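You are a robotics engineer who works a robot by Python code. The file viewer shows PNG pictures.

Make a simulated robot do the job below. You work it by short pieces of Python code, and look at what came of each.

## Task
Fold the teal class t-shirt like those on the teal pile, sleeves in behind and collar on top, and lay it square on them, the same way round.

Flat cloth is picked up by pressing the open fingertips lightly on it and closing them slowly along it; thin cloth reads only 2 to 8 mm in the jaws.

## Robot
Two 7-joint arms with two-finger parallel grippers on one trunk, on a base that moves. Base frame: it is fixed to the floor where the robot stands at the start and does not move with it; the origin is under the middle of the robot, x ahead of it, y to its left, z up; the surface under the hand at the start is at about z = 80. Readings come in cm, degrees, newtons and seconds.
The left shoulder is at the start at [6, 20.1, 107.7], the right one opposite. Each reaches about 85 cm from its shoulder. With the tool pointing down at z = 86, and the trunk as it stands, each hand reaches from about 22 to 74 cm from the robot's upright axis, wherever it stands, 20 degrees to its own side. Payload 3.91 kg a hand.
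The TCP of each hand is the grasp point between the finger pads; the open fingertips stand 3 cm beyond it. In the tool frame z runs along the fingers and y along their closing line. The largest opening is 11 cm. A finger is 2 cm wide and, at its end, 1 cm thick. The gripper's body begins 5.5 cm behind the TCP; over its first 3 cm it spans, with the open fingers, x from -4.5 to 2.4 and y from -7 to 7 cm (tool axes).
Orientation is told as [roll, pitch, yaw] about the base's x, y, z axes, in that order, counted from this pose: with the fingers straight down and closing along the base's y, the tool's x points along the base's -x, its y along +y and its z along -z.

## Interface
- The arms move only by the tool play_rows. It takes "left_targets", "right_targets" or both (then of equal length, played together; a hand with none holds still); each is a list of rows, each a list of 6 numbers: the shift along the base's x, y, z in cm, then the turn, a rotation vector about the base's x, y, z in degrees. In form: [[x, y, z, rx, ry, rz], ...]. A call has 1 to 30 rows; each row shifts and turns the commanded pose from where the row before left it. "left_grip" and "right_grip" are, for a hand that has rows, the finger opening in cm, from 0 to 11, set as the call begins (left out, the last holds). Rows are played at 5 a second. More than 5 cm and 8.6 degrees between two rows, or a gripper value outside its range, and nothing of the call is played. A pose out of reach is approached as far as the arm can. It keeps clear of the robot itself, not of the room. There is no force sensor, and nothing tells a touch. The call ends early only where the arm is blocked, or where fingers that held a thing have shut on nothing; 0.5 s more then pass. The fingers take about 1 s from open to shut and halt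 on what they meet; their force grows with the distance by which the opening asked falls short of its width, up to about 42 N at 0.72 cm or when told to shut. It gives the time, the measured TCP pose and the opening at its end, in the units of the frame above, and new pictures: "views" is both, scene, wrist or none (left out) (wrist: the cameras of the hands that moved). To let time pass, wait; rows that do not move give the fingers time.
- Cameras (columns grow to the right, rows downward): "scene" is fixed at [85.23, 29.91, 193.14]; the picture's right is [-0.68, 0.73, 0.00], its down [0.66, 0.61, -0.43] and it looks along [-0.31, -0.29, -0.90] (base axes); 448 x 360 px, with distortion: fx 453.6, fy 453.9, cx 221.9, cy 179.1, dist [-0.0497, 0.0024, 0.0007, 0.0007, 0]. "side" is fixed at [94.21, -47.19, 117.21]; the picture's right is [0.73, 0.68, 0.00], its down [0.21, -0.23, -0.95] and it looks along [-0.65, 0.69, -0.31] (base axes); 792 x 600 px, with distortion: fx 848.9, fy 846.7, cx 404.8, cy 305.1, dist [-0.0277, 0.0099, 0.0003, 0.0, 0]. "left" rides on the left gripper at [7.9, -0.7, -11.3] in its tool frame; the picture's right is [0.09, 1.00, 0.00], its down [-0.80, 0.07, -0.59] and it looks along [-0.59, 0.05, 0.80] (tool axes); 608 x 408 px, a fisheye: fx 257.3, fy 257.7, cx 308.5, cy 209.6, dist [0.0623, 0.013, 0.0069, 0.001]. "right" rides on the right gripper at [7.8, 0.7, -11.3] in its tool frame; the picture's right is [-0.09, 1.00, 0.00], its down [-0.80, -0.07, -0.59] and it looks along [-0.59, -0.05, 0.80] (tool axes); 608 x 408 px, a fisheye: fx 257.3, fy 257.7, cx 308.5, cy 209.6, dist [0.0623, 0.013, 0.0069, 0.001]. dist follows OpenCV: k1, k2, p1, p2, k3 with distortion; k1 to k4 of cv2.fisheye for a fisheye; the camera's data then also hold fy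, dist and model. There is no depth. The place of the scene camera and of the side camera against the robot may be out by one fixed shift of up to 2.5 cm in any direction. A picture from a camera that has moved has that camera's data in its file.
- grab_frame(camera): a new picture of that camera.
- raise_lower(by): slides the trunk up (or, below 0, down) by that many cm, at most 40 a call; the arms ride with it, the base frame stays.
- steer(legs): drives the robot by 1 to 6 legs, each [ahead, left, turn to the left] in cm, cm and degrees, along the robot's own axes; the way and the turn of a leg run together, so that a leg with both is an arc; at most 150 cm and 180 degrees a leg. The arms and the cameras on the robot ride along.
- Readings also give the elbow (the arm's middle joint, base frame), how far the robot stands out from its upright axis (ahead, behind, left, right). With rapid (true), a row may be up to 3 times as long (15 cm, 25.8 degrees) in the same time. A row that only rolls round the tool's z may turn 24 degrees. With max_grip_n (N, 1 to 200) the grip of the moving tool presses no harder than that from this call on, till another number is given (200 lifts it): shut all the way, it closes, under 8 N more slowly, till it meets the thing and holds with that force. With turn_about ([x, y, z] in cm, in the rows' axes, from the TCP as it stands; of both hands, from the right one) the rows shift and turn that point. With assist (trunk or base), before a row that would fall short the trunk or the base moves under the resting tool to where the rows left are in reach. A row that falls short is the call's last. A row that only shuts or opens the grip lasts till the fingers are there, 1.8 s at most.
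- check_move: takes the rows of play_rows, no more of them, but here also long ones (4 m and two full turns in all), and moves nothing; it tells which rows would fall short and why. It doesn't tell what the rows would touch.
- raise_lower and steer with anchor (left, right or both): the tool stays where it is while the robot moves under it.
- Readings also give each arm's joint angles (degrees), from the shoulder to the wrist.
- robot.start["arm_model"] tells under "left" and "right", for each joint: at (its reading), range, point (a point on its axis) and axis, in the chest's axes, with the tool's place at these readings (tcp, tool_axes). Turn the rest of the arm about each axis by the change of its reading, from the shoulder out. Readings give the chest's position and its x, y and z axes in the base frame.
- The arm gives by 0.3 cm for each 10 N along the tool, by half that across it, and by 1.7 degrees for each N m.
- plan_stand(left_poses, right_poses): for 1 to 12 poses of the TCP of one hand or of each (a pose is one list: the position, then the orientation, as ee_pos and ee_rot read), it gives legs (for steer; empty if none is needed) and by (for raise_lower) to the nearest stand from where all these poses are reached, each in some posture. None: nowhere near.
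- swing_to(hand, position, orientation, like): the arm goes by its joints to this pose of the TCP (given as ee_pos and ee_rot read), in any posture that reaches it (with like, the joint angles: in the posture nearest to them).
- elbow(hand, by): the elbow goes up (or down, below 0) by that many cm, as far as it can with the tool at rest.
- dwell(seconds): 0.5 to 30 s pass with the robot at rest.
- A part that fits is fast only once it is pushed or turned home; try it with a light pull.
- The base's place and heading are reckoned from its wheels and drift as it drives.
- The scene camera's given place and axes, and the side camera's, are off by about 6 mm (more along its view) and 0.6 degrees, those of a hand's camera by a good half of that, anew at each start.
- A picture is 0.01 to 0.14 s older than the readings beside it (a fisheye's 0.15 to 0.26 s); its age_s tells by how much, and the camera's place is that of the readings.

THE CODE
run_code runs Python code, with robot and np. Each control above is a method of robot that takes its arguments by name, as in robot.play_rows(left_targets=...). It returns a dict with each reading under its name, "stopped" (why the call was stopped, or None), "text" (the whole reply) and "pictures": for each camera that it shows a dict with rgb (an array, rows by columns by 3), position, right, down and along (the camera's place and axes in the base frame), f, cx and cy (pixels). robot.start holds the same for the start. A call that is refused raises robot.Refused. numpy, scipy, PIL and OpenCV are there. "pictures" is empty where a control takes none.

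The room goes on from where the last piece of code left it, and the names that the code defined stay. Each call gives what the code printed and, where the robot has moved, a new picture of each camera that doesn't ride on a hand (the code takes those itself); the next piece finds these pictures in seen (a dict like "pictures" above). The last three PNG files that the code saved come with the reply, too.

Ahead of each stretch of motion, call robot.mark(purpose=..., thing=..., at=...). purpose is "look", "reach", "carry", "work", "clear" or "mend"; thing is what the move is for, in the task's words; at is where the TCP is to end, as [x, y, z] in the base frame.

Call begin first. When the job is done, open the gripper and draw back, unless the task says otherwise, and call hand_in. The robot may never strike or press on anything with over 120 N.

Request:
begin()

```text
The code runs in /workdir/runs/start0.
clock: 0.0
left_ee_pos: [44.27, 24.71, 112.23]
left_ee_rot: [0.0, 0.0, 0.0]
left_width: 11.0
left_joint angles: [-7.6, 13.8, -1.3, 90.5, -20.1, 78.6, 10.7]
left_elbow: [14.0, 30.4, 138.9]
right_ee_pos: [41.52, -16.0, 103.51]
right_ee_rot: [0.0, 0.1, 0.0]
right_width: 11.0
right_joint angles: [-12.1, 19.2, 3.5, 106.0, -23.2, 62.4, 27.7]
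right_elbow: [16.9, -28.9, 138.5]
trunk travel left (down, up): [-52.1, 6.9]
robot x, y, heading: [-0.33, -0.02, -0.3]
stands out: [49.0, 29.0, 37.0, 36.0]
chest position: [0.18, 0.02, 107.72]
chest axes: [[1.0, 0.0, -0.0016], [0.0, 1.0, -0.0002], [0.0016, 0.0002, 1.0]]
at 0 s; pictures: scene, side
```

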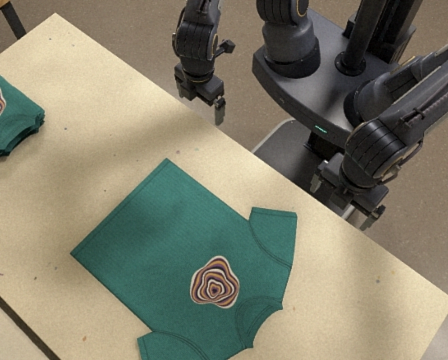

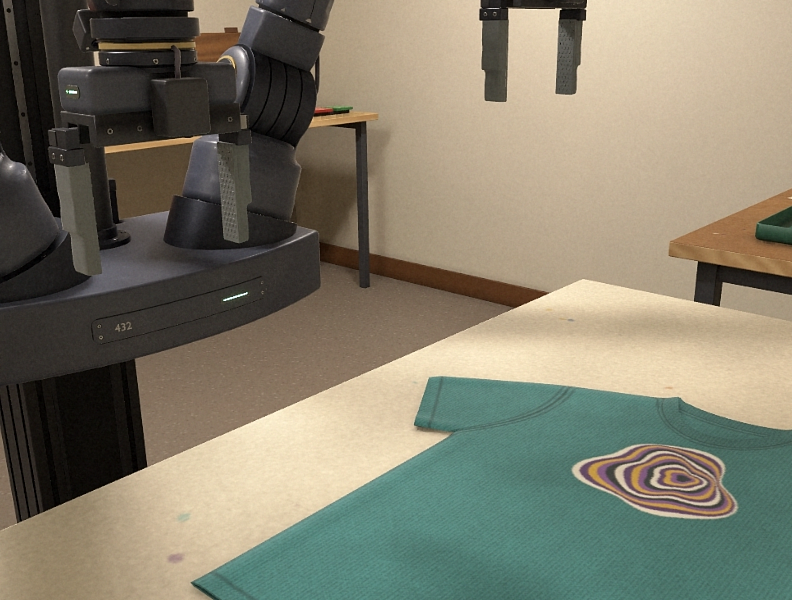

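```python
import numpy as np, cv2
from PIL import Image
print(robot.start.keys())
print(robot.start['arm_model'])
P={}
for c in ['scene','side','left','right']:
    r=robot.grab_frame(camera=c)
    p=r['pictures'][c]; P[c]=p
    print(c,{k:v for k,v in p.items() if k!='rgb'})
def save(a,n,s=1):
    im=Image.fromarray(a)
    if s!=1: im=im.resize((int(im.width*s),int(im.height*s)),Image.LANCZOS)
    im.save(n)
save(P['scene']['rgb'],'scene.png',2.5)
save(P['left']['rgb'],'left.png',2)
save(P['right']['rgb'],'right.png',2)
```

```text
dict_keys(['stopped', 'text', 'clock', 'left_ee_pos', 'left_ee_rot', 'left_width', 'left_joint angles', 'left_elbow', 'right_ee_pos', 'right_ee_rot', 'right_width', 'right_joint angles', 'right_elbow', 'trunk travel left (down, up)', 'robot x, y, heading', 'stands out', 'chest position', 'chest axes', 'pictures', 'arm_model'])
{'left': {'at': [-7.59, 13.79, -1.33, 90.51, -20.06, 78.59, 10.75], 'range': [[-129.0, 129.0], [-84.0, 118.0], [-147.0, 147.0], [2.0, 152.0], [-164.0, 164.0], [-115.0, 115.0], [-172.0, 172.0]], 'point': [[5.85, 14.61, -15.08], [5.82, 20.12, 0.04], [8.2, 23.2, 9.4], [13.76, 30.37, 31.25], [23.38, 28.54, 29.31], [43.82, 24.66, 25.19], [43.85, 24.66, 18.19]], 'axis': [[-0.0015, 0.3427, 0.9394], [0.1327, 0.9312, -0.3395], [-0.2347, -0.3033, -0.9236], [0.1103, 0.9356, -0.3353], [-0.9637, 0.1833, 0.1944], [0.1871, 0.9823, 0.0013], [-0.0038, -0.0006, 1.0]], 'slides': [False, False, False, False, False, False, False], 'tcp': [43.9, 24.67, 4.69], 'tool_axes': [[-1.0, 0.0007, -0.0038], [0.0007, 1.0, 0.0006], [0.0038, 0.0006, -1.0]]}, 'right': {'at': [-12.15, 19.18, 3.48, 106.02, -23.18, 62.42, 27.68], 'range': [[-129.0, 129.0], [-84.0, 118.0], [-147.0, 147.0], [2.0, 152.0], [-164.0, 164.0], [-115.0, 115.0], [-172.0, 172.0]], 'point':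 [[5.85, -14.64, -15.09], [5.82, -20.16, 0.03], [9.07, -22.79, 9.27], [16.63, -28.91, 30.83], [24.48, -24.8, 26.23], [41.14, -16.05, 16.44], [41.16, -16.05, 9.44]], 'axis': [[0.0015, 0.3431, -0.9393], [-0.211, 0.9183, 0.335], [0.3197, -0.2591, 0.9114], [-0.2667, 0.8984, 0.3489], [0.7857, 0.4123, -0.4612], [-0.4648, 0.8854, -0.0003], [0.0019, 0.0007, -1.0]], 'slides': [False, False, False, False, False, False, False], 'tcp': [41.18, -16.04, -4.06], 'tool_axes': [[-1.0, -0.0004, -0.0019], [-0.0004, 1.0, 0.0007], [0.0019, 0.0007, -1.0]]}}
scene {'position': array([ 85.23,  29.91, 193.14]), 'right': array([-0.6781,  0.735 ,  0.    ]), 'down': array([ 0.6649,  0.6135, -0.426 ]), 'along': array([-0.3131, -0.2889, -0.9047]), 'f': 453.6, 'cx': 221.9, 'cy': 179.1, 'fy': 453.9, 'dist': array([-0.0497,  0.0024,  0.0007,  0.0007,  0.    ]), 'model': 'radial', 'age_s': 0.103}
side {'position': array([ 94.21, -47.19, 117.21]), 'right': array([0.7303, 0.6831, 0.    ]), 'down': array([ 0.2111, -0.2257, -0.951 ]), 'along': array([-0.6497,  0.6946, -0.3091]), 'f': 848.9, 'cx': 404.8, 'cy': 305.1, 'fy': 846.7, 'dist': array([-0.0277,  0.0099,  0.0003,  0.    ,  0.    ]), 'model': 'radial', 'age_s': 0.111}
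left {'position': array([ 36.41,  23.95, 123.56]), 'right': array([-0.0873,  0.9962,  0.0013]), 'down': array([0.8006, 0.0694, 0.5952]), 'along': array([ 0.5928,  0.053 , -0.8036]), 'f': 257.3, 'cx': 308.5, 'cy': 209.6, 'fy': 257.7, 'dist': array([0.0623, 0.013 , 0.0069, 0.001 ]), 'model': 'fisheye', 'age_s': 0.183}
right {'position': array([ 33.71, -15.33, 114.81]), 'right': array([0.0876, 0.9962, 0.0013]), 'down': array([ 0.8016, -0.0713,  0.5935]), 'along': array([ 0.5914, -0.0509, -0.8048]), 'f': 257.3, 'cx': 308.5, 'cy': 209.6, 'fy': 257.7, 'dist': array([0.0623, 0.013 , 0.0069, 0.001 ]), 'model': 'fisheye', 'age_s': 0.218}
at 0 s; pictures: scene.png, left.png, right.png
```

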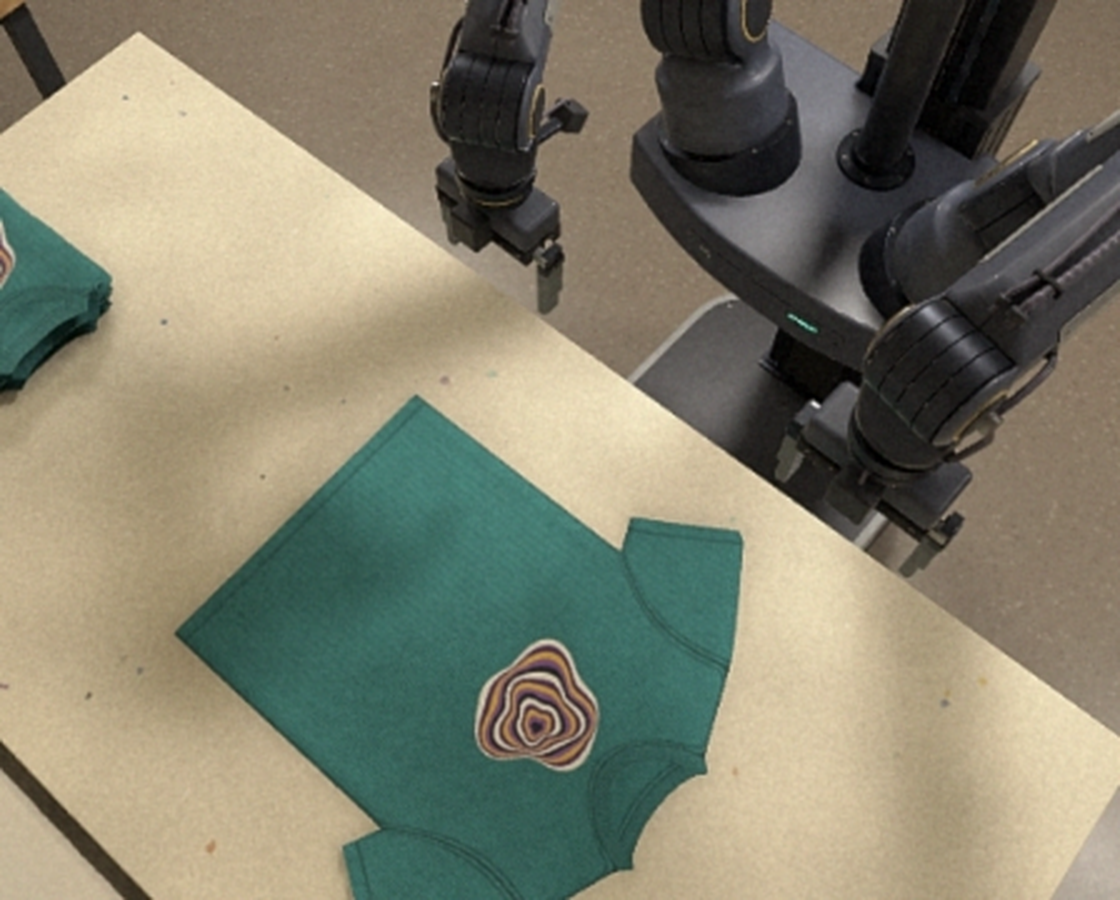

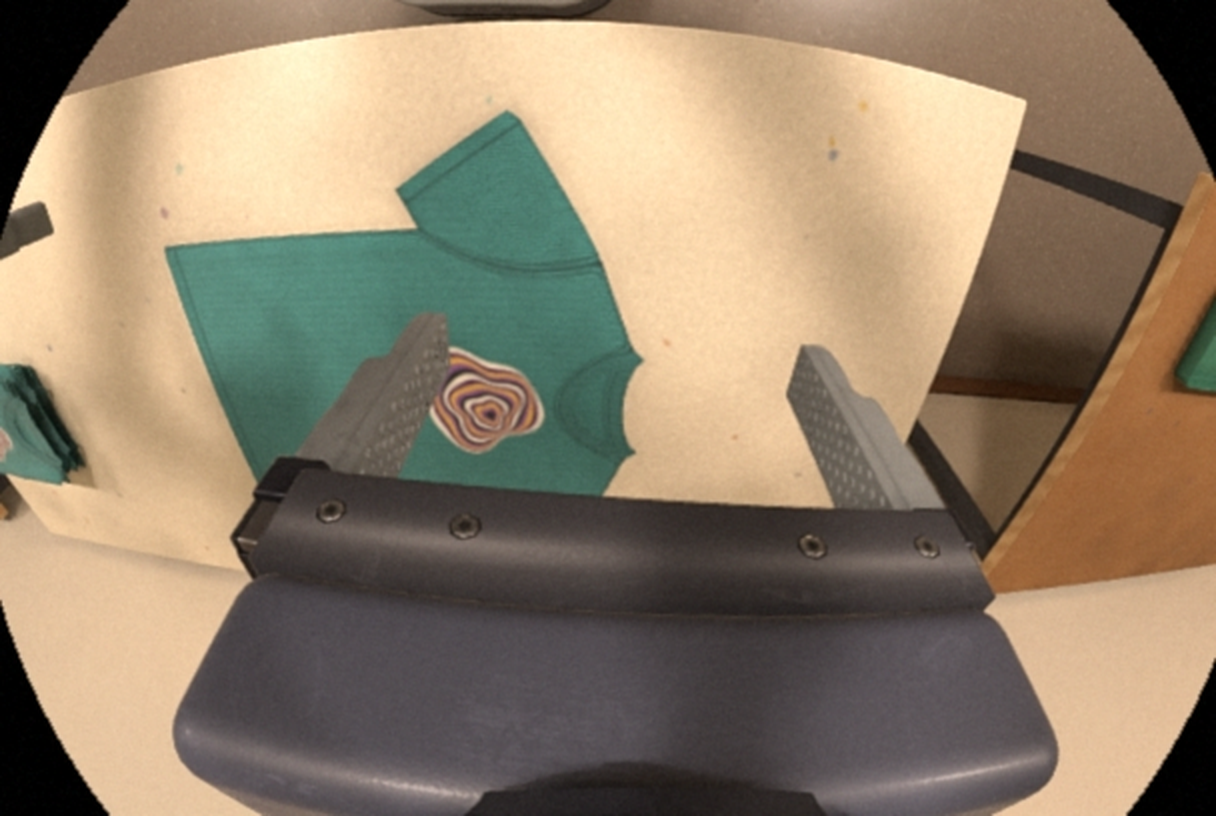

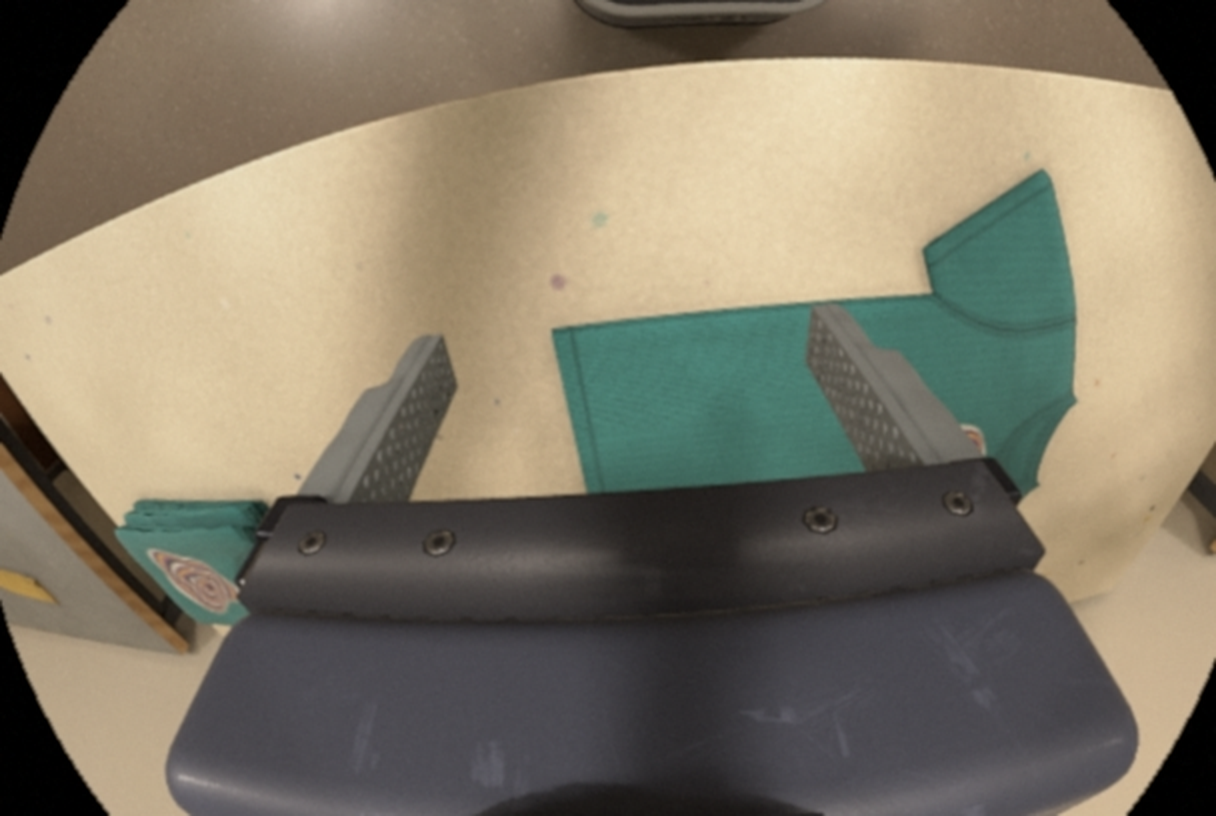

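```python
def proj(p,X):
    X=np.asarray(X,float); d=X-p['position']
    x=d@p['right']; y=d@p['down']; z=d@p['along']
    k=p['dist']
    if p['model']=='fisheye':
        r=np.hypot(x,y); th=np.arctan2(r,z)
        td=th*(1+k[0]*th**2+k[1]*th**4+k[2]*th**6+k[3]*th**8)
        s=td/np.maximum(r,1e-9); u=x*s; v=y*s
        bad=th>1.45
    else:
        a=x/z;b=y/z;r2=a*a+b*b
        f=1+k[0]*r2+k[1]*r2**2+k[4]*r2**3
        u=a*f+2*k[2]*a*b+k[3]*(r2+2*a*a); v=b*f+k[2]*(r2+2*b*b)+2*k[3]*a*b
        bad=(z<=0)|(r2>1.5)
    U=np.where(bad,-1e4,u*p['f']+p['cx']); V=np.where(bad,-1e4,v*p['fy']+p['cy'])
    return np.stack([U,V],-1)
def ray(p,uv):
    K=np.array([[p['f'],0,p['cx']],[0,p['fy'],p['cy']],[0,0,1]])
    uv=np.array(uv,float).reshape(-1,1,2)
    if p['model']=='fisheye':
        xd=(uv[:,0,0]-p['cx'])/p['f']; yd=(uv[:,0,1]-p['cy'])/p['fy']; td=np.hypot(xd,yd); th=td.copy(); k=p['dist']
        for i in range(30):
            th=th-(th*(1+k[0]*th**2+k[1]*th**4+k[2]*th**6+k[3]*th**8)-td)/(1+3*k[0]*th**2+5*k[1]*th**4+7*k[2]*th**6+9*k[3]*th**8)
        s=np.sin(th)/np.maximum(td,1e-9); v=np.stack([xd*s,yd*s,np.cos(th)],-1)
    else:
        n=cv2.undistortPoints(uv,K,np.array(p['dist'])).reshape(-1,2); v=np.c_[n,np.ones(len(n))]
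    d=v@np.array([p['right'],p['down'],p['along']])
    return d/np.linalg.norm(d,axis=1,keepdims=True)
def unproj(p,uv,z=80):
    d=ray(p,uv); t=(z-p['position'][2])/d[:,2]
    return p['position']+d*t[:,None]
def tri(obs):
    A=np.zeros((3,3));b=np.zeros(3);R=[]
    for p,uv in obs:
        d=ray(p,uv)[0]; M=np.eye(3)-np.outer(d,d); A+=M; b+=M@p['position']; R.append((M,p['position']))
    X=np.linalg.solve(A,b)
    return X,[np.linalg.norm(M@(X-o)) for M,o in R]
def ortho(p,z=80,xr=(25,110),yr=(-90,70),s=8,name=None,grid=10):
    # picture: up = +x, left = +y
    xs=xr[1]-np.arange(int((xr[1]-xr[0])*s))/s; ys=yr[1]-np.arange(int((yr[1]-yr[0])*s))/s
    X,Y=np.meshgrid(xs,ys,indexing='ij')
    uv=proj(p,np.stack([X,Y,np.full_like(X,z)],-1)).astype(np.float32)
    im=cv2.remap(p['rgb'],uv[...,0],uv[...,1],cv2.INTER_CUBIC)
    im=np.ascontiguousarray(im)
    if grid:
        ov=im.copy()
        for x in range(int(np.ceil(xr[0]/grid))*grid,int(xr[1])+1,grid):
            r=int(round((xr[1]-x)*s)); cv2.line(ov,(0,r),(im.shape[1],r),(255,255,255),1)
        for y in range(int(np.ceil(yr[0]/grid))*grid,int(yr[1])+1,grid):
            c=int(round((yr[1]-y)*s)); cv2.line(ov,(c,0),(c,im.shape[0]),(255,255,255),1)
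        im=cv2.addWeighted(ov,0.35,im,0.65,0)
        for x in range(int(np.ceil(xr[0]/grid))*grid,int(xr[1])+1,grid):
            r=int(round((xr[1]-x)*s)); cv2.putText(im,str(x),(2,r-2),0,0.45,(255,0,0),1)
        for y in range(int(np.ceil(yr[0]/grid))*grid,int(yr[1])+1,grid):
            c=int(round((yr[1]-y)*s)); cv2.putText(im,str(y),(c+2,12),0,0.45,(255,0,0),1)
    if name: Image.fromarray(im).save(name)
    return im
ortho(P['scene'],name='o1.png');ortho(P['left'],name='o2.png');ortho(P['right'],name='o3.png')
for nm,obs in dict(
 hemnear=[('scene',(417/2.5,395/2.5)),('side',(191,583)),('left',(166/2,247/2)),('right',(553/2,329/2))],
 sleevetop=[('scene',(742/2.5,532/2.5)),('side',(430,377)),('left',(513/2,111/2)),('right',(1046/2,170/2))],
 sleevebot=[('scene',(630/2.5,517/2.5)),('side',(414,425)),('left',(396/2,190/2)),('right',(923/2,248/2))],
 neck=[('scene',(706/2.5,772/2.5)),('side',(679,398)),('left',(643/2,360/2)),('right',(1078/2,402/2))],
 spot=[('scene',(445/2.5,380/2.5)),('side',(176,558)),('left',(165/2,213/2)),('right',(558/2,282/2))],
 spot2=[('scene',(493/2.5,374/2.5)),('side',(183,517)),('left',(179/2,168/2)),('right',(600/2,219/2))],
).items():
    print(nm,tri([(P[c],uv) for c,uv in obs]), tri([(P[c],uv) for c,uv in obs[2:]]))
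    for c,uv in obs: print('   ',c,unproj(P[c],uv).round(1))
```

```text
hemnear (array([ 50.68727986, -21.54139101,  80.63506719]), [np.float64(1.2948669882692547), np.float64(0.9017734051610463), np.float64(0.48533391393697156), np.float64(0.46870356185992634)]) (array([ 50.47117509, -21.58816845,  80.04399618]), [np.float64(0.01700176640775933), np.float64(0.017001766407763574)])
    scene [[ 51.8 -22.1  80. ]]
    side [[ 48.5 -20.4  80. ]]
    left [[ 50.5 -21.6  80. ]]
    right [[ 50.5 -21.6  80. ]]
sleevetop (array([39.2388288 , 15.78357743, 81.33296996]), [np.float64(1.1384544423958711), np.float64(0.6347793832025188), np.float64(0.49053802382364475), np.float64(0.5671329000267167)]) (array([38.94686633, 16.16857954, 80.72863239]), [np.float64(0.18625623202749633), np.float64(0.18625623202749766)])
    scene [[39.8 15.2 80. ]]
    side [[36.  19.2 80. ]]
    left [[39.2 16.  80. ]]
    right [[38.9 16.8 80. ]]
sleevebot (array([45.78501476,  5.9870838 , 81.25361685]), [np.float64(1.3110058784379115), np.float64(0.7052574031772717), np.float64(0.3592400876534655), np.float64(0.7319503406310043)]) (array([45.40079666,  6.20729006, 80.86995114]), [np.float64(0.24104457729804277), np.float64(0.24104457729803375)])
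    scene [[46.6  5.3 80. ]]
    side [[42.9  9.  80. ]]
    left [[45.8  5.8 80. ]]
    right [[45.4  6.7 80. ]]
neck (array([60.98421844, 28.68319345, 81.25834796]), [np.float64(1.0657409049114894), np.float64(0.662079443917578), np.float64(0.4557401579447188), np.float64(0.5786525178209337)]) (array([60.36146681, 28.58539637, 81.31103272]), [np.float64(0.06659068486041221), np.float64(0.06659068486041443)])
    scene [[61.8 28.3 80. ]]
    side [[59.1 33.  80. ]]
    left [[61.2 28.7 80. ]]
    right [[61.3 30.3 80. ]]
spot (array([ 47.15600161, -20.59528447,  80.47992055]), [np.float64(1.302796298533351), np.float64(0.8731196171265615), np.float64(0.5153525659079514), np.float64(0.5270748610126406)]) (array([ 46.93257324, -20.72557309,  79.71885843]), [np.float64(0.050052461315605146), np.float64(0.05005246131559834)])
    scene [[ 48.3 -21.1  80. ]]
    side [[ 45.1 -19.5  80. ]]
    left [[ 46.9 -20.5  80. ]]
    right [[ 46.8 -20.7  80. ]]
spot2 (array([ 42.89167003, -17.18724285,  80.54525327]), [np.float64(1.316707620679634), np.float64(0.8252964370869813), np.float64(0.4893097924988478), np.float64(0.521858594909113)]) (array([ 42.57262534, -17.21816931,  79.93150014]), [np.float64(0.06281498073107801), np.float64(0.06281498073106988)])
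    scene [[ 44.  -17.7  80. ]]
    side [[ 40.7 -16.   80. ]]
    left [[ 42.6 -17.2  80. ]]
    right [[ 42.5 -17.2  80. ]]
at 0 s; pictures: o1.png, o2.png, o3.png
```

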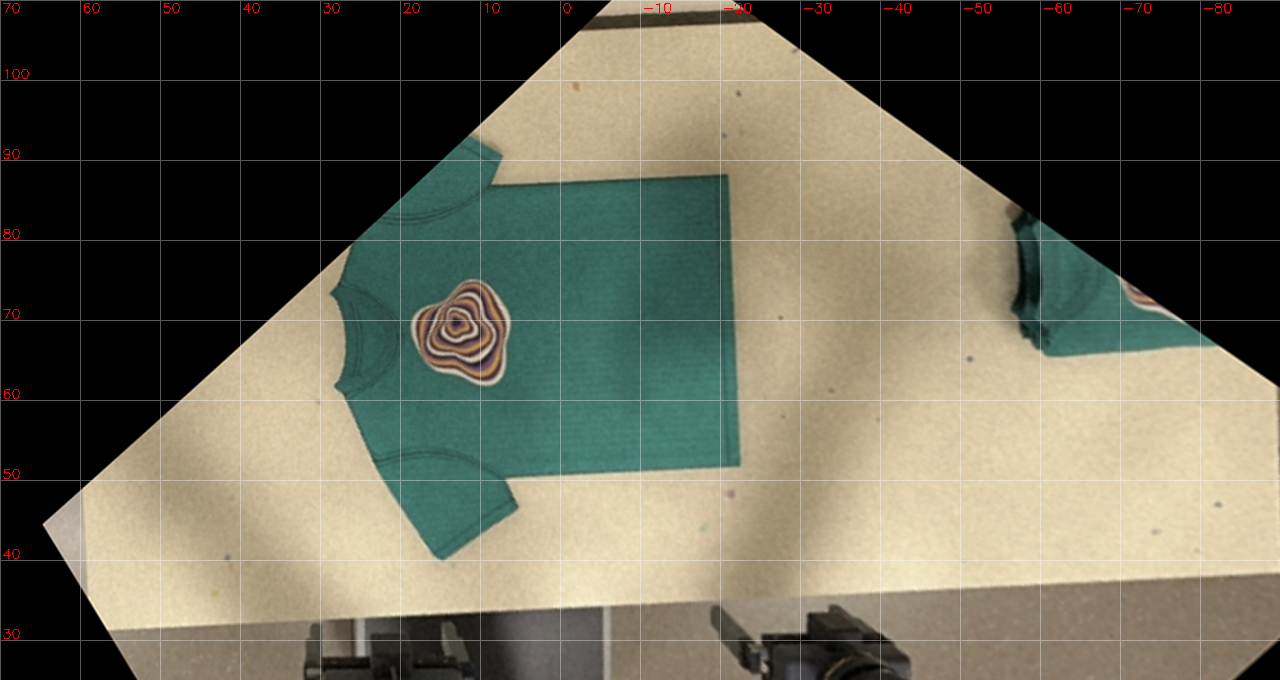

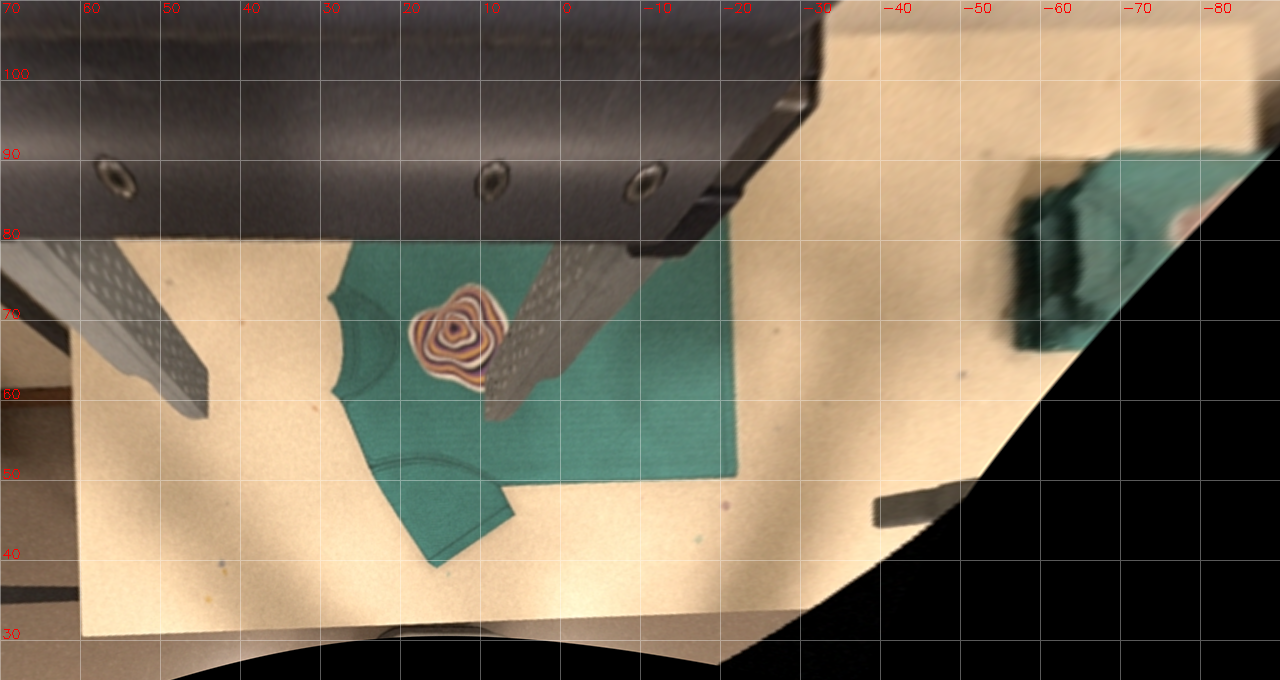

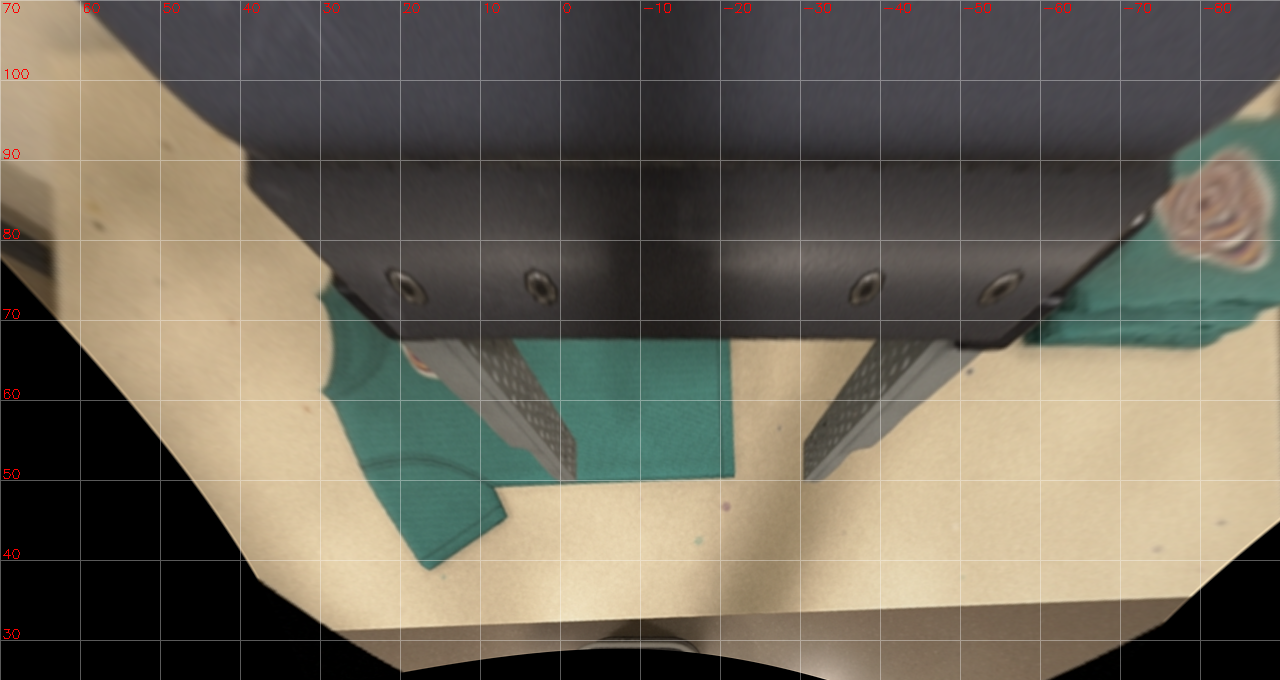

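```python
def stack(c,n=8):
    a=[robot.grab_frame(camera=c)['pictures'][c] for i in range(n)]
    p=dict(a[-1]); p['rgb']=np.mean([q['rgb'].astype(float) for q in a],0).round().astype(np.uint8); return p
for c in P: P[c]=stack(c,6)
def crop(p,x0,y0,x1,y1,s,name=None,g=1.0):
    a=p['rgb'][y0:y1,x0:x1]
    if g!=1: a=(255*(a/255.)**g).astype(np.uint8)
    a=cv2.resize(a,None,fx=s,fy=s,interpolation=cv2.INTER_CUBIC)
    if name: Image.fromarray(a).save(name)
    return a
crop(P['side'],380,350,792,600,3,'a.png')
a=crop(P['scene'],0,60,70,170,8,g=0.7); b=crop(P['left'],0,160,70,270,8,g=0.7)
Image.fromarray(np.hstack([a,b])).save('b.png')
crop(P['right'],30,225,160,335,8,'c.png',g=0.7)
print(robot.grab_frame(camera='scene')['clock'] if 'clock' in robot.grab_frame(camera='scene') else '')
```

```text
at 0 s; pictures: a.png, b.png, c.png
```

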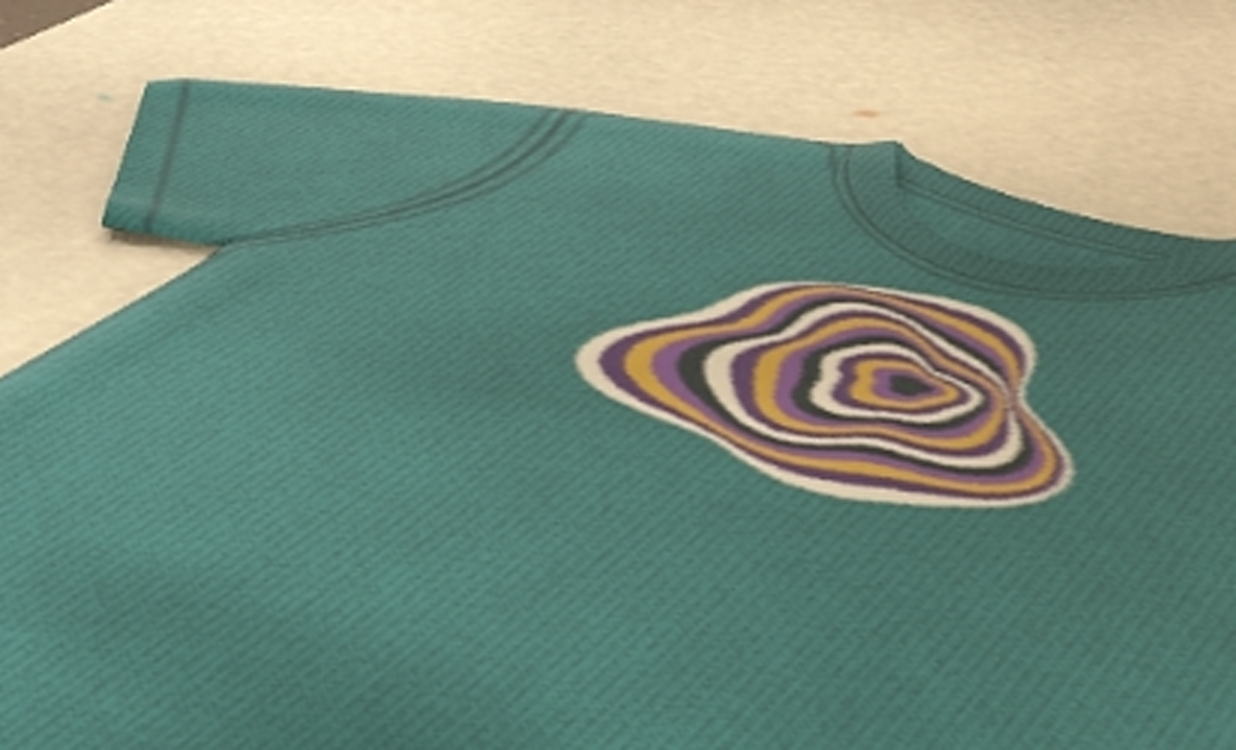

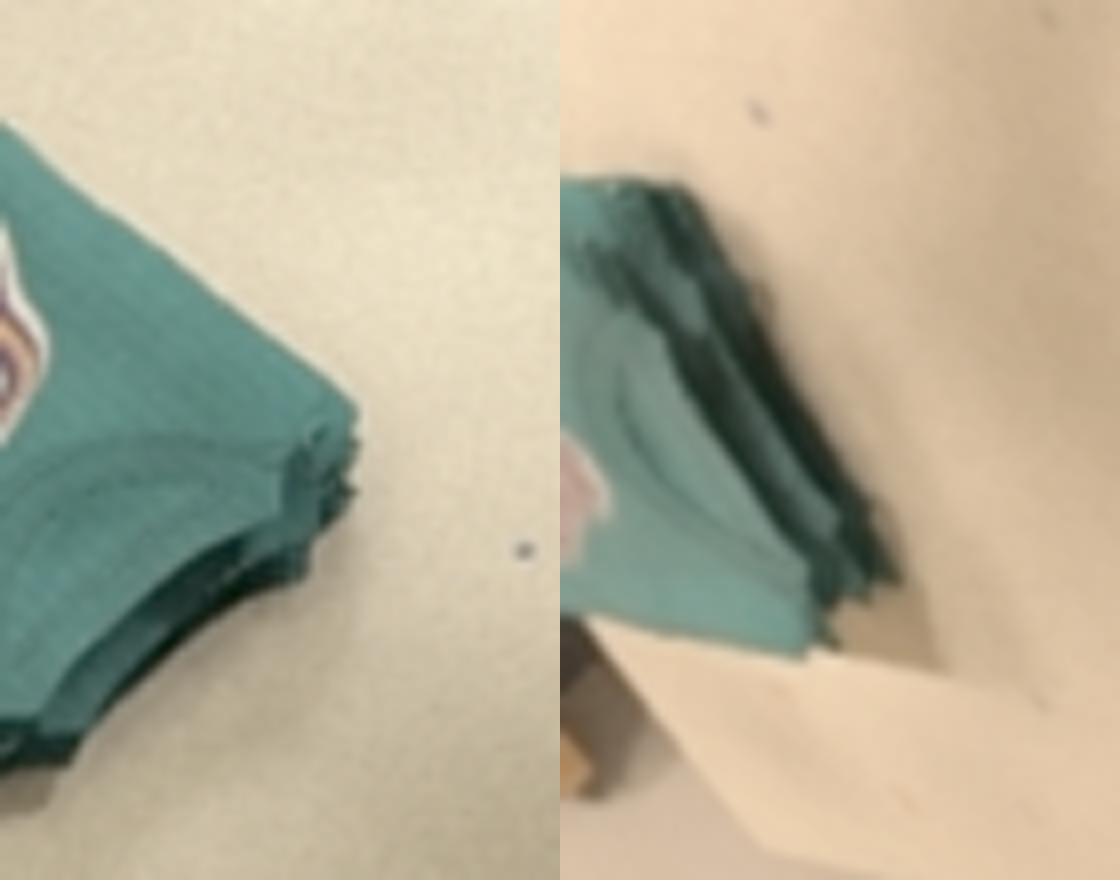

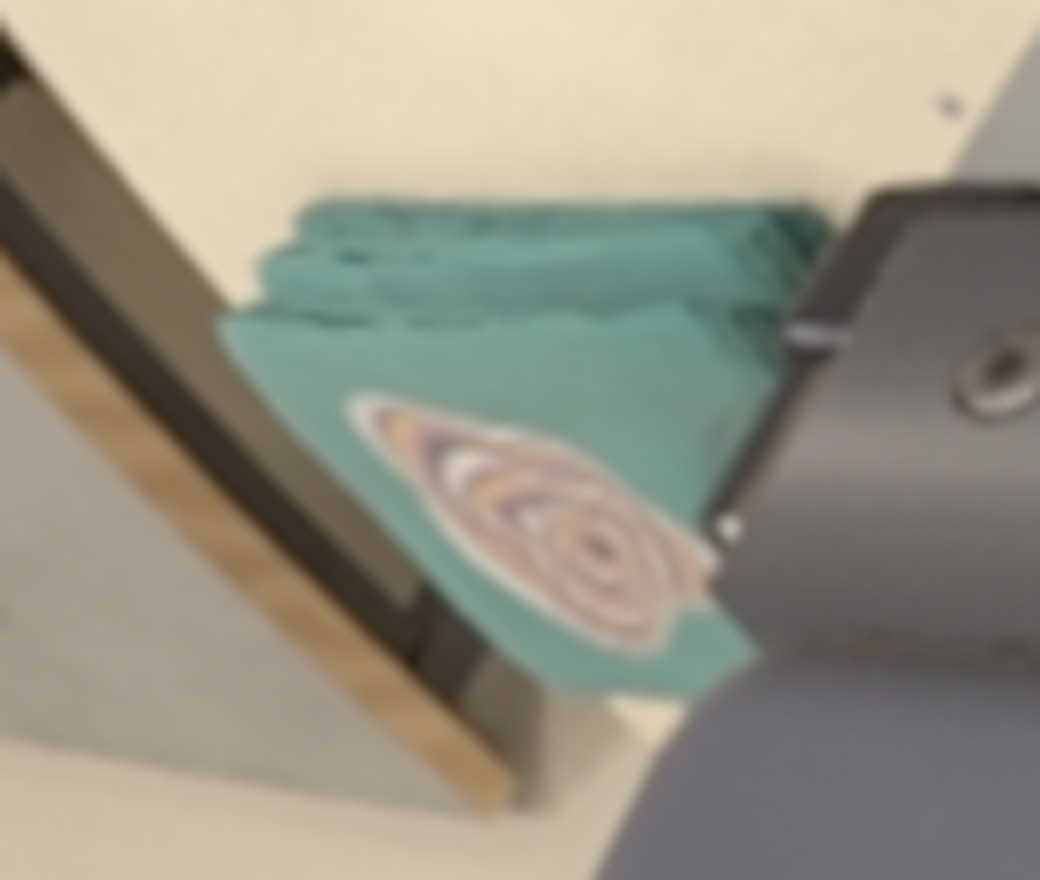

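```python
from scipy.optimize import least_squares
from scipy.spatial.transform import Rotation as Rot
def blob(p,uv,r=4):
    x,y=int(round(uv[0])),int(round(uv[1])); a=p['rgb'][y-r:y+r+1,x-r:x+r+1].astype(float)
    bg=np.median(np.r_[a[0],a[-1],a[:,0],a[:,-1]],0); w=np.linalg.norm(a-bg,axis=2); w=np.maximum(w-0.45*w.max(),0)
    Y,X=np.mgrid[y-r:y+r+1,x-r:x+r+1]; return (float((w*X).sum()/w.sum()),float((w*Y).sum()/w.sum()))
spots=dict(
 a={'scene':(178,152),'side':(176,558),'left':(82,106),'right':(279,141)},
 b={'scene':(197,150),'side':(183,517),'left':(89,84),'right':(300,109)},
 c={'scene':(65,129),'left':(25,174),'right':(149,238)},
 d={'scene':(378,281),'side':(571,320),'left':(416,77)},
 e={'scene':(294,309),'side':(669,388),'left':(333,171),'right':(548,191)},
 f={'scene':(50,39),'right':(14,178)},
 g={'scene':(73,45),'right':(24,160)},
 h={'scene':(393,272),'left':(432,52)},
 i={'scene':(105,190),'left':(67,192)},
)
S={}
for k,o in spots.items():
    S[k]={c:blob(P[c],uv,{'scene':3,'side':10,'left':4,'right':4}[c]) for c,uv in o.items()}
    print(k,{c:(np.round(uv,1).tolist(),unproj(P[c],uv)[0,:2].round(1).tolist()) for c,uv in S[k].items()})
def adj(p,d):
    q=dict(p); R=Rot.from_rotvec(np.radians(d[3:6])).as_matrix()
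    q['position']=p['position']+d[:3]
    for k in('right','down','along'): q[k]=R@p[k]
    return q
cloth=dict(
 hem={'scene':(166.3,157.6),'side':(191,583),'left':(82.5,123),'right':(276.2,164.2)},
 st={'scene':(296.5,212.3),'side':(429.5,377),'left':(256,55),'right':(522.6,84.6)},
 sb={'scene':(251.6,206.5),'side':(414,425),'left':(197.7,94.6),'right':(461.2,123.6)},
 nk={'scene':(282.3,308.6),'side':(679,397.3),'left':(321.2,179.6),'right':(538.6,200.6)},
 pc={'scene':(214.3,289.8),'side':(682,478),'left':(245,206.5)},
)
cams=['scene','side','left','right']
def res(x):
    D={c:x[6*i:6*i+6] for i,c in enumerate(cams)}; sh=x[24:27]; zt=x[27]; r=[]
    Q={c:adj(P[c],D[c]+(np.r_[sh,0,0,0] if c in('scene','side') else 0)) for c in cams}; j=28
    for k,o in S.items():
        X=np.r_[x[j:j+2],zt]; j+=2
        for c,uv in o.items(): r+=list((proj(Q[c],X)-uv)/0.5)
    for k,o in cloth.items():
        X=x[j:j+3]; j+=3
        for c,uv in o.items(): r+=list((proj(Q[c],X)-uv)/0.8)
    for c in cams:
        s=1 if c in('scene','side') else 0.55
        r+=list(D[c][:3]/(0.5*s))+list(D[c][3:]/(0.4*s))
    r+=list(sh/1.5)
    return np.array(r)
x0=np.r_[np.zeros(27),80,np.concatenate([unproj(P['scene'],o['scene'])[0,:2] for o in S.values()]),np.concatenate([unproj(P['scene'],o['scene'])[0] for o in cloth.values()])]
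sol=least_squares(res,x0,loss='soft_l1'); x=sol.x
print(x[:24].reshape(4,6).round(2),x[24:28].round(2),x[-15:].reshape(-1,3).round(2),np.abs(sol.fun).max(),sol.cost)
CAL={c:x[6*i:6*i+6]+(np.r_[x[24:27],0,0,0] if c in('scene','side') else 0) for i,c in enumerate(cams)}
Q={c:adj(P[c],CAL[c]) for c in cams}
print('pile print centre',tri([(Q['right'],(30+598/8-.5,225+545/8-.5)),(Q['scene'],(-8,107))]))
for z in(84,85,86):
    pass
ims=[np.hstack([ortho(Q[c],z=z,xr=(58,96),yr=(-90,-48),s=10,grid=5) for c in('scene','left','right')]) for z in (84,85.5)]
Image.fromarray(np.vstack(ims)).save('a.png')
ortho(Q['scene'],z=80.6,xr=(33,100),yr=(-30,40),s=14,grid=5,name='b.png')
```

```text
a {'scene': ([177.4, 151.5], [48.3, -21.4]), 'side': ([174.2, 558.0], [45.0, -19.6]), 'left': ([81.6, 105.9], [46.8, -20.7]), 'right': ([278.2, 140.4], [46.7, -20.8])}
b {'scene': ([196.1, 149.1], [44.1, -18.0]), 'side': ([182.6, 517.0], [40.7, -16.0]), 'left': ([89.0, 83.9], [42.6, -17.3]), 'right': ([299.2, 108.9], [42.4, -17.3])}
c {'scene': ([65.2, 128.4], [65.2, -51.1]), 'left': ([24.5, 173.8], [63.2, -50.2]), 'right': ([151.7, 240.4], [64.3, -50.7])}
d {'scene': ([377.3, 280.8], [40.3, 41.6]), 'side': ([570.4, 318.4], [36.4, 47.5]), 'left': ([416.2, 76.9], [39.6, 42.3])}
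e {'scene': ([293.6, 308.3], [59.8, 30.3]), 'side': ([670.4, 397.8], [58.5, 32.4]), 'left': ([333.0, 171.1], [59.0, 30.7]), 'right': ([548.1, 190.9], [58.9, 31.7])}
f {'scene': ([49.7, 38.7], [47.0, -82.2]), 'right': ([13.4, 178.1], [44.7, -82.7])}
g {'scene': ([72.7, 45.0], [43.6, -74.4]), 'right': ([23.5, 159.4], [41.4, -74.7])}
h {'scene': ([392.5, 272.1], [35.9, 43.2]), 'left': ([431.1, 52.8], [35.1, 44.0])}
i {'scene': ([104.6, 190.2], [70.3, -27.5]), 'left': ([68.3, 190.3], [67.7, -34.7])}
[[-0.02 -0.04  0.15  0.02  0.14 -0.61]
 [-0.07  0.07 -0.17 -0.27 -0.87 -0.05]
 [-0.18 -0.06  0.33  0.05  0.04  0.24]
 [ 0.23  0.05 -0.31  0.03 -0.02 -0.13]] [-0.93  0.26 -0.16 80.38] [[ 50.19 -21.48  80.61]
 [ 38.83  15.86  80.61]
 [ 45.4    6.    80.81]
 [ 60.65  28.73  80.9 ]
 [ 68.27  13.63  81.16]] 33.285242095209156 76.4168964266682
pile print centre (array([ 73.9603695 , -67.04109975,  86.8859475 ]), [np.float64(0.08510126540364094), np.float64(0.08510126540363876)])
at 0 s; pictures: a.png, b.png
```

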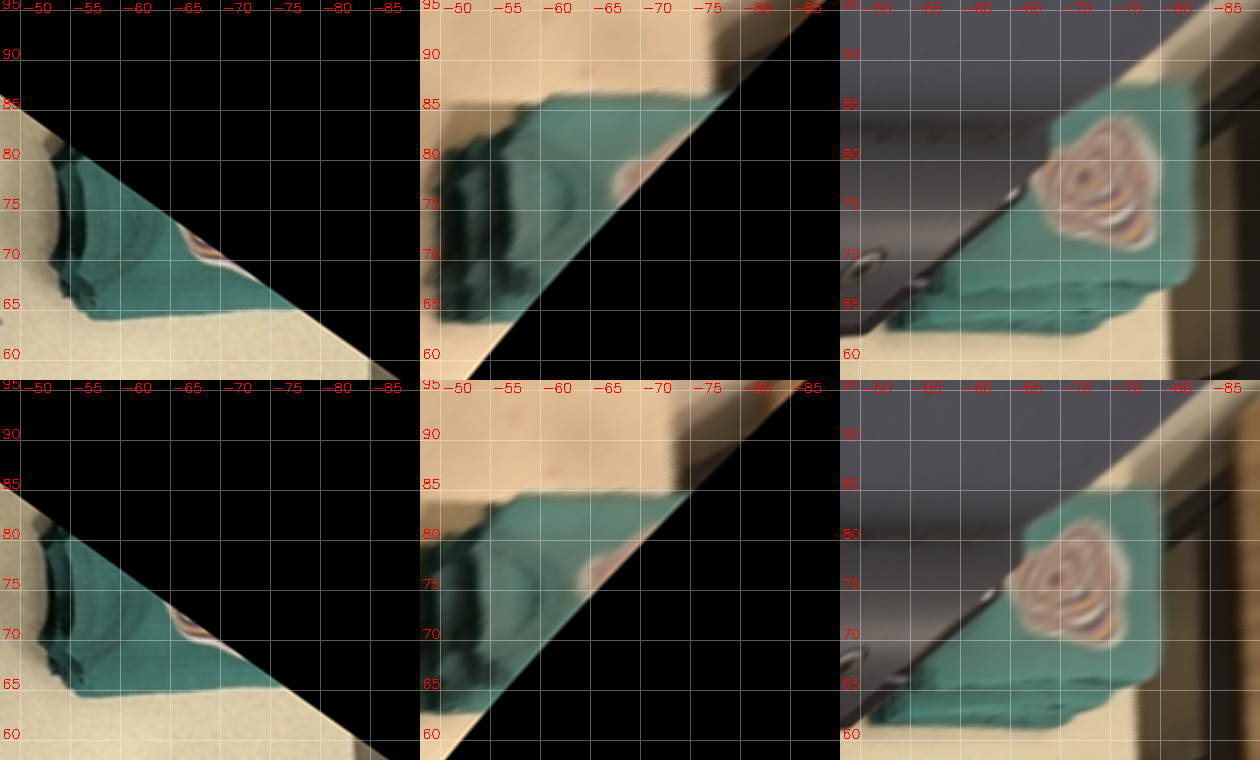

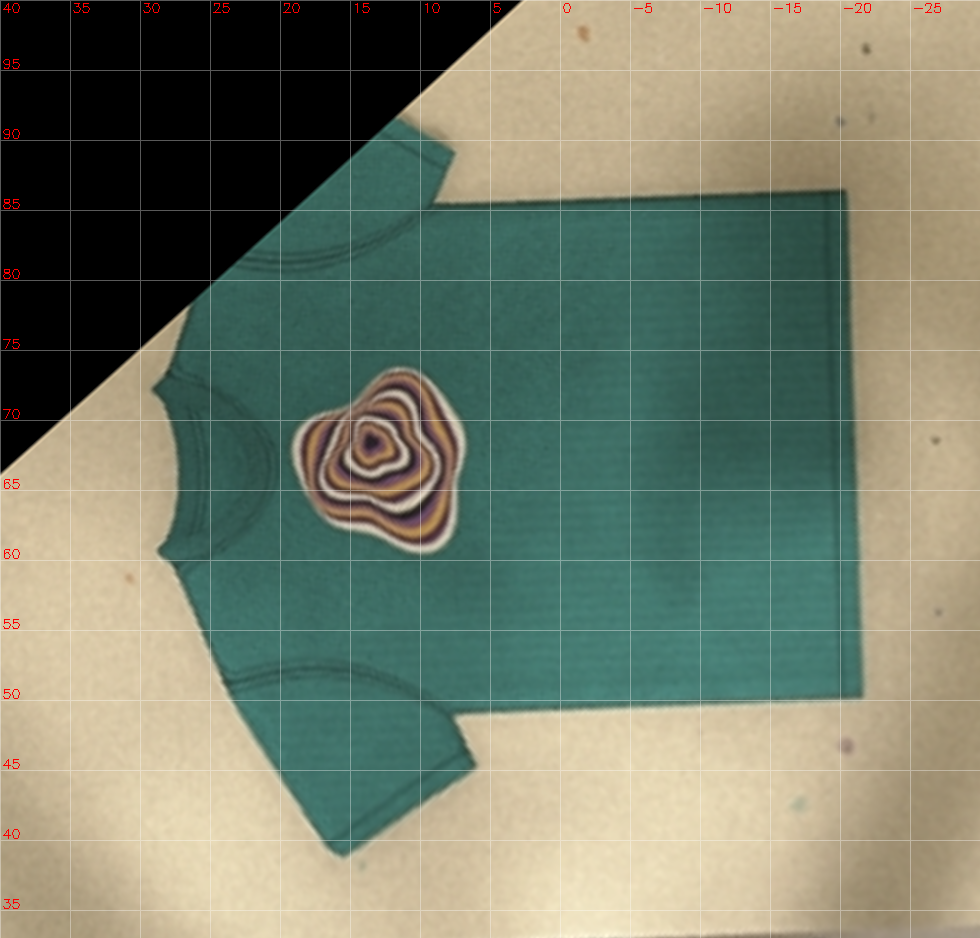

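```python
S.pop('i'); S['c'].pop('right')
x0=np.r_[np.zeros(27),80,np.concatenate([unproj(P['scene'],o['scene'])[0,:2] for o in S.values()]),np.concatenate([unproj(P['scene'],o['scene'])[0] for o in cloth.values()])]
sol=least_squares(res,x0,loss='soft_l1'); x=sol.x
print(x[:24].reshape(4,6).round(2),x[24:28].round(2),x[-15:].reshape(-1,3).round(2),np.abs(sol.fun).max(),sol.cost)
CAL={c:x[6*i:6*i+6]+(np.r_[x[24:27],0,0,0] if c in('scene','side') else 0) for i,c in enumerate(cams)}
Q={c:adj(P[c],CAL[c]) for c in cams}
R0=np.diag([-1.,1,-1])
def rot(yaw=0,tx=0,ty=0):
    # yaw first, then lean about base y (ty<0: fingers point ahead) and base x (tx>0: fingers point left)
    return Rot.from_euler('x',tx,degrees=True)*Rot.from_euler('y',ty,degrees=True)*Rot.from_euler('z',yaw,degrees=True)
def tcp_of(tip,R): return np.asarray(tip,float)-3*R.apply([0,0,-1.])
def tip_of(tcp,R): return np.asarray(tcp,float)+3*R.apply([0,0,-1.])
CMD={h:(np.array(robot.start[h+'_ee_pos'],float),Rot.from_euler('xyz',robot.start[h+'_ee_rot'],degrees=True)) for h in('left','right')}
from scipy.spatial.transform import Slerp
from scipy.interpolate import PchipInterpolator
def path(start,wps,n,ease=True):
    # start: (tcp,R); wps: list of (tip,R); n rows; smooth through the waypoints
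    T=[tip_of(*start)]+[np.asarray(w[0],float) for w in wps]; Rs=Rot.concatenate([start[1]]+[w[1] for w in wps])
    d=[max(np.linalg.norm(T[i+1]-T[i]),np.degrees((Rs[i+1]*Rs[i].inv()).magnitude())*0.3,1e-3) for i in range(len(wps))]
    s=np.r_[0,np.cumsum(d)]; s/=s[-1]
    t=np.arange(1,n+1)/n
    if ease and n>3: t=0.7*t+0.3*(1-np.cos(np.pi*t))/2
    t=np.clip(t,0,1)
    f=PchipInterpolator(s,np.array(T)); sl=Slerp(s,Rs)
    return [(tcp_of(f(u),sl(u)),sl(u)) for u in t]
def rows(start,poses):
    out=[];p,R=start
    for q,S_ in poses:
        out.append([float(v) for v in np.r_[q-p,np.degrees((S_*R.inv()).as_rotvec())]]); p,R=q,S_
    return out
def show(r):
    for h in('left','right'):
        print(h,'tcp',r[h+'_ee_pos'],'cmd',CMD[h][0].round(2),'rot',r[h+'_ee_rot'],'w',r[h+'_width'],'q',r[h+'_joint angles'])
    print('t',r['clock'],'stopped',r['stopped'],'chest',r['chest position'],'base',r['robot x, y, heading'])
def go(L=None,R=None,n=10,lg=None,rg=None,check=False,ease=True,quiet=False,**kw):
    a={};ends={}
    for h,w,g in(('left',L,lg),('right',R,rg)):
        if w is None: continue
        ps=path(CMD[h],w,n,ease); a[h+'_targets']=rows(CMD[h],ps); ends[h]=ps[-1]
        if g is not None and not check: a[h+'_grip']=g
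    if check:
        print(robot.check_move(**a)['text']); return
    r=robot.play_rows(**a,**kw); CMD.update(ends)
    if not quiet or r['stopped']: show(r)
    global LAST; LAST=r
    return r
def chk(L=None,R=None):
    a={}
    for h,w in(('left',L),('right',R)):
        if w is not None: a[h+'_targets']=rows(CMD[h],[(tcp_of(*p),p[1]) for p in w])
    print(robot.check_move(**a)['text'])
TH=2.3
U=np.array([-np.sin(np.radians(TH)),np.cos(np.radians(TH)),0]); W=np.array([U[1],-U[0],0]); Z=np.array([0,0,1.])
O=np.array([68.3,-21.0,80.0])
def sp(w,u,h=0,o=None): return (O if o is None else o)+w*W+u*U+h*Z
YL,YR=TH-90,TH+90
def seq(u,Y): return [(sp(-10.2,u,5),rot(Y)),(sp(-10.2,u,0),rot(Y)),(sp(-9,u,17.5),rot(Y)),(sp(-20,u,9),rot(Y,ty=-20)),(sp(-26,u,1.2),rot(Y,ty=-35)),(sp(-30,u,7),rot(Y,ty=-35)),(sp(-8,u,5),rot(Y)),(sp(-8,u,0),rot(Y)),(sp(-24,u,17),rot(Y)),(sp(-10,u,1.5),rot(Y,ty=25))]
chk(seq(44.8,YL),seq(2.0,YR))
print(sp(-10.2,44.8),sp(-10.2,2))
a=crop(Q['scene'],230,90,400,260,5,g=0.7);Image.fromarray(a).save('a.png')
```

```text
[[-0.   -0.03  0.08 -0.03  0.15 -0.56]
 [-0.09  0.06 -0.1  -0.27 -0.83 -0.08]
 [-0.21 -0.02  0.32 -0.08 -0.05  0.12]
 [ 0.27  0.01 -0.29  0.01 -0.08 -0.05]] [-0.98  0.26 -0.24 80.48] [[ 50.2  -21.52  80.71]
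 [ 38.86  15.78  80.69]
 [ 45.41   5.93  80.88]
 [ 60.65  28.63  80.97]
 [ 68.26  13.52  81.23]] 14.370901940783483 26.191265211358495
every row is in reach
[56.31031286 23.35456462 80.        ] [ 58.02795358 -19.41095549  80.        ]
at 0 s; pictures: scene, side, a.png
```

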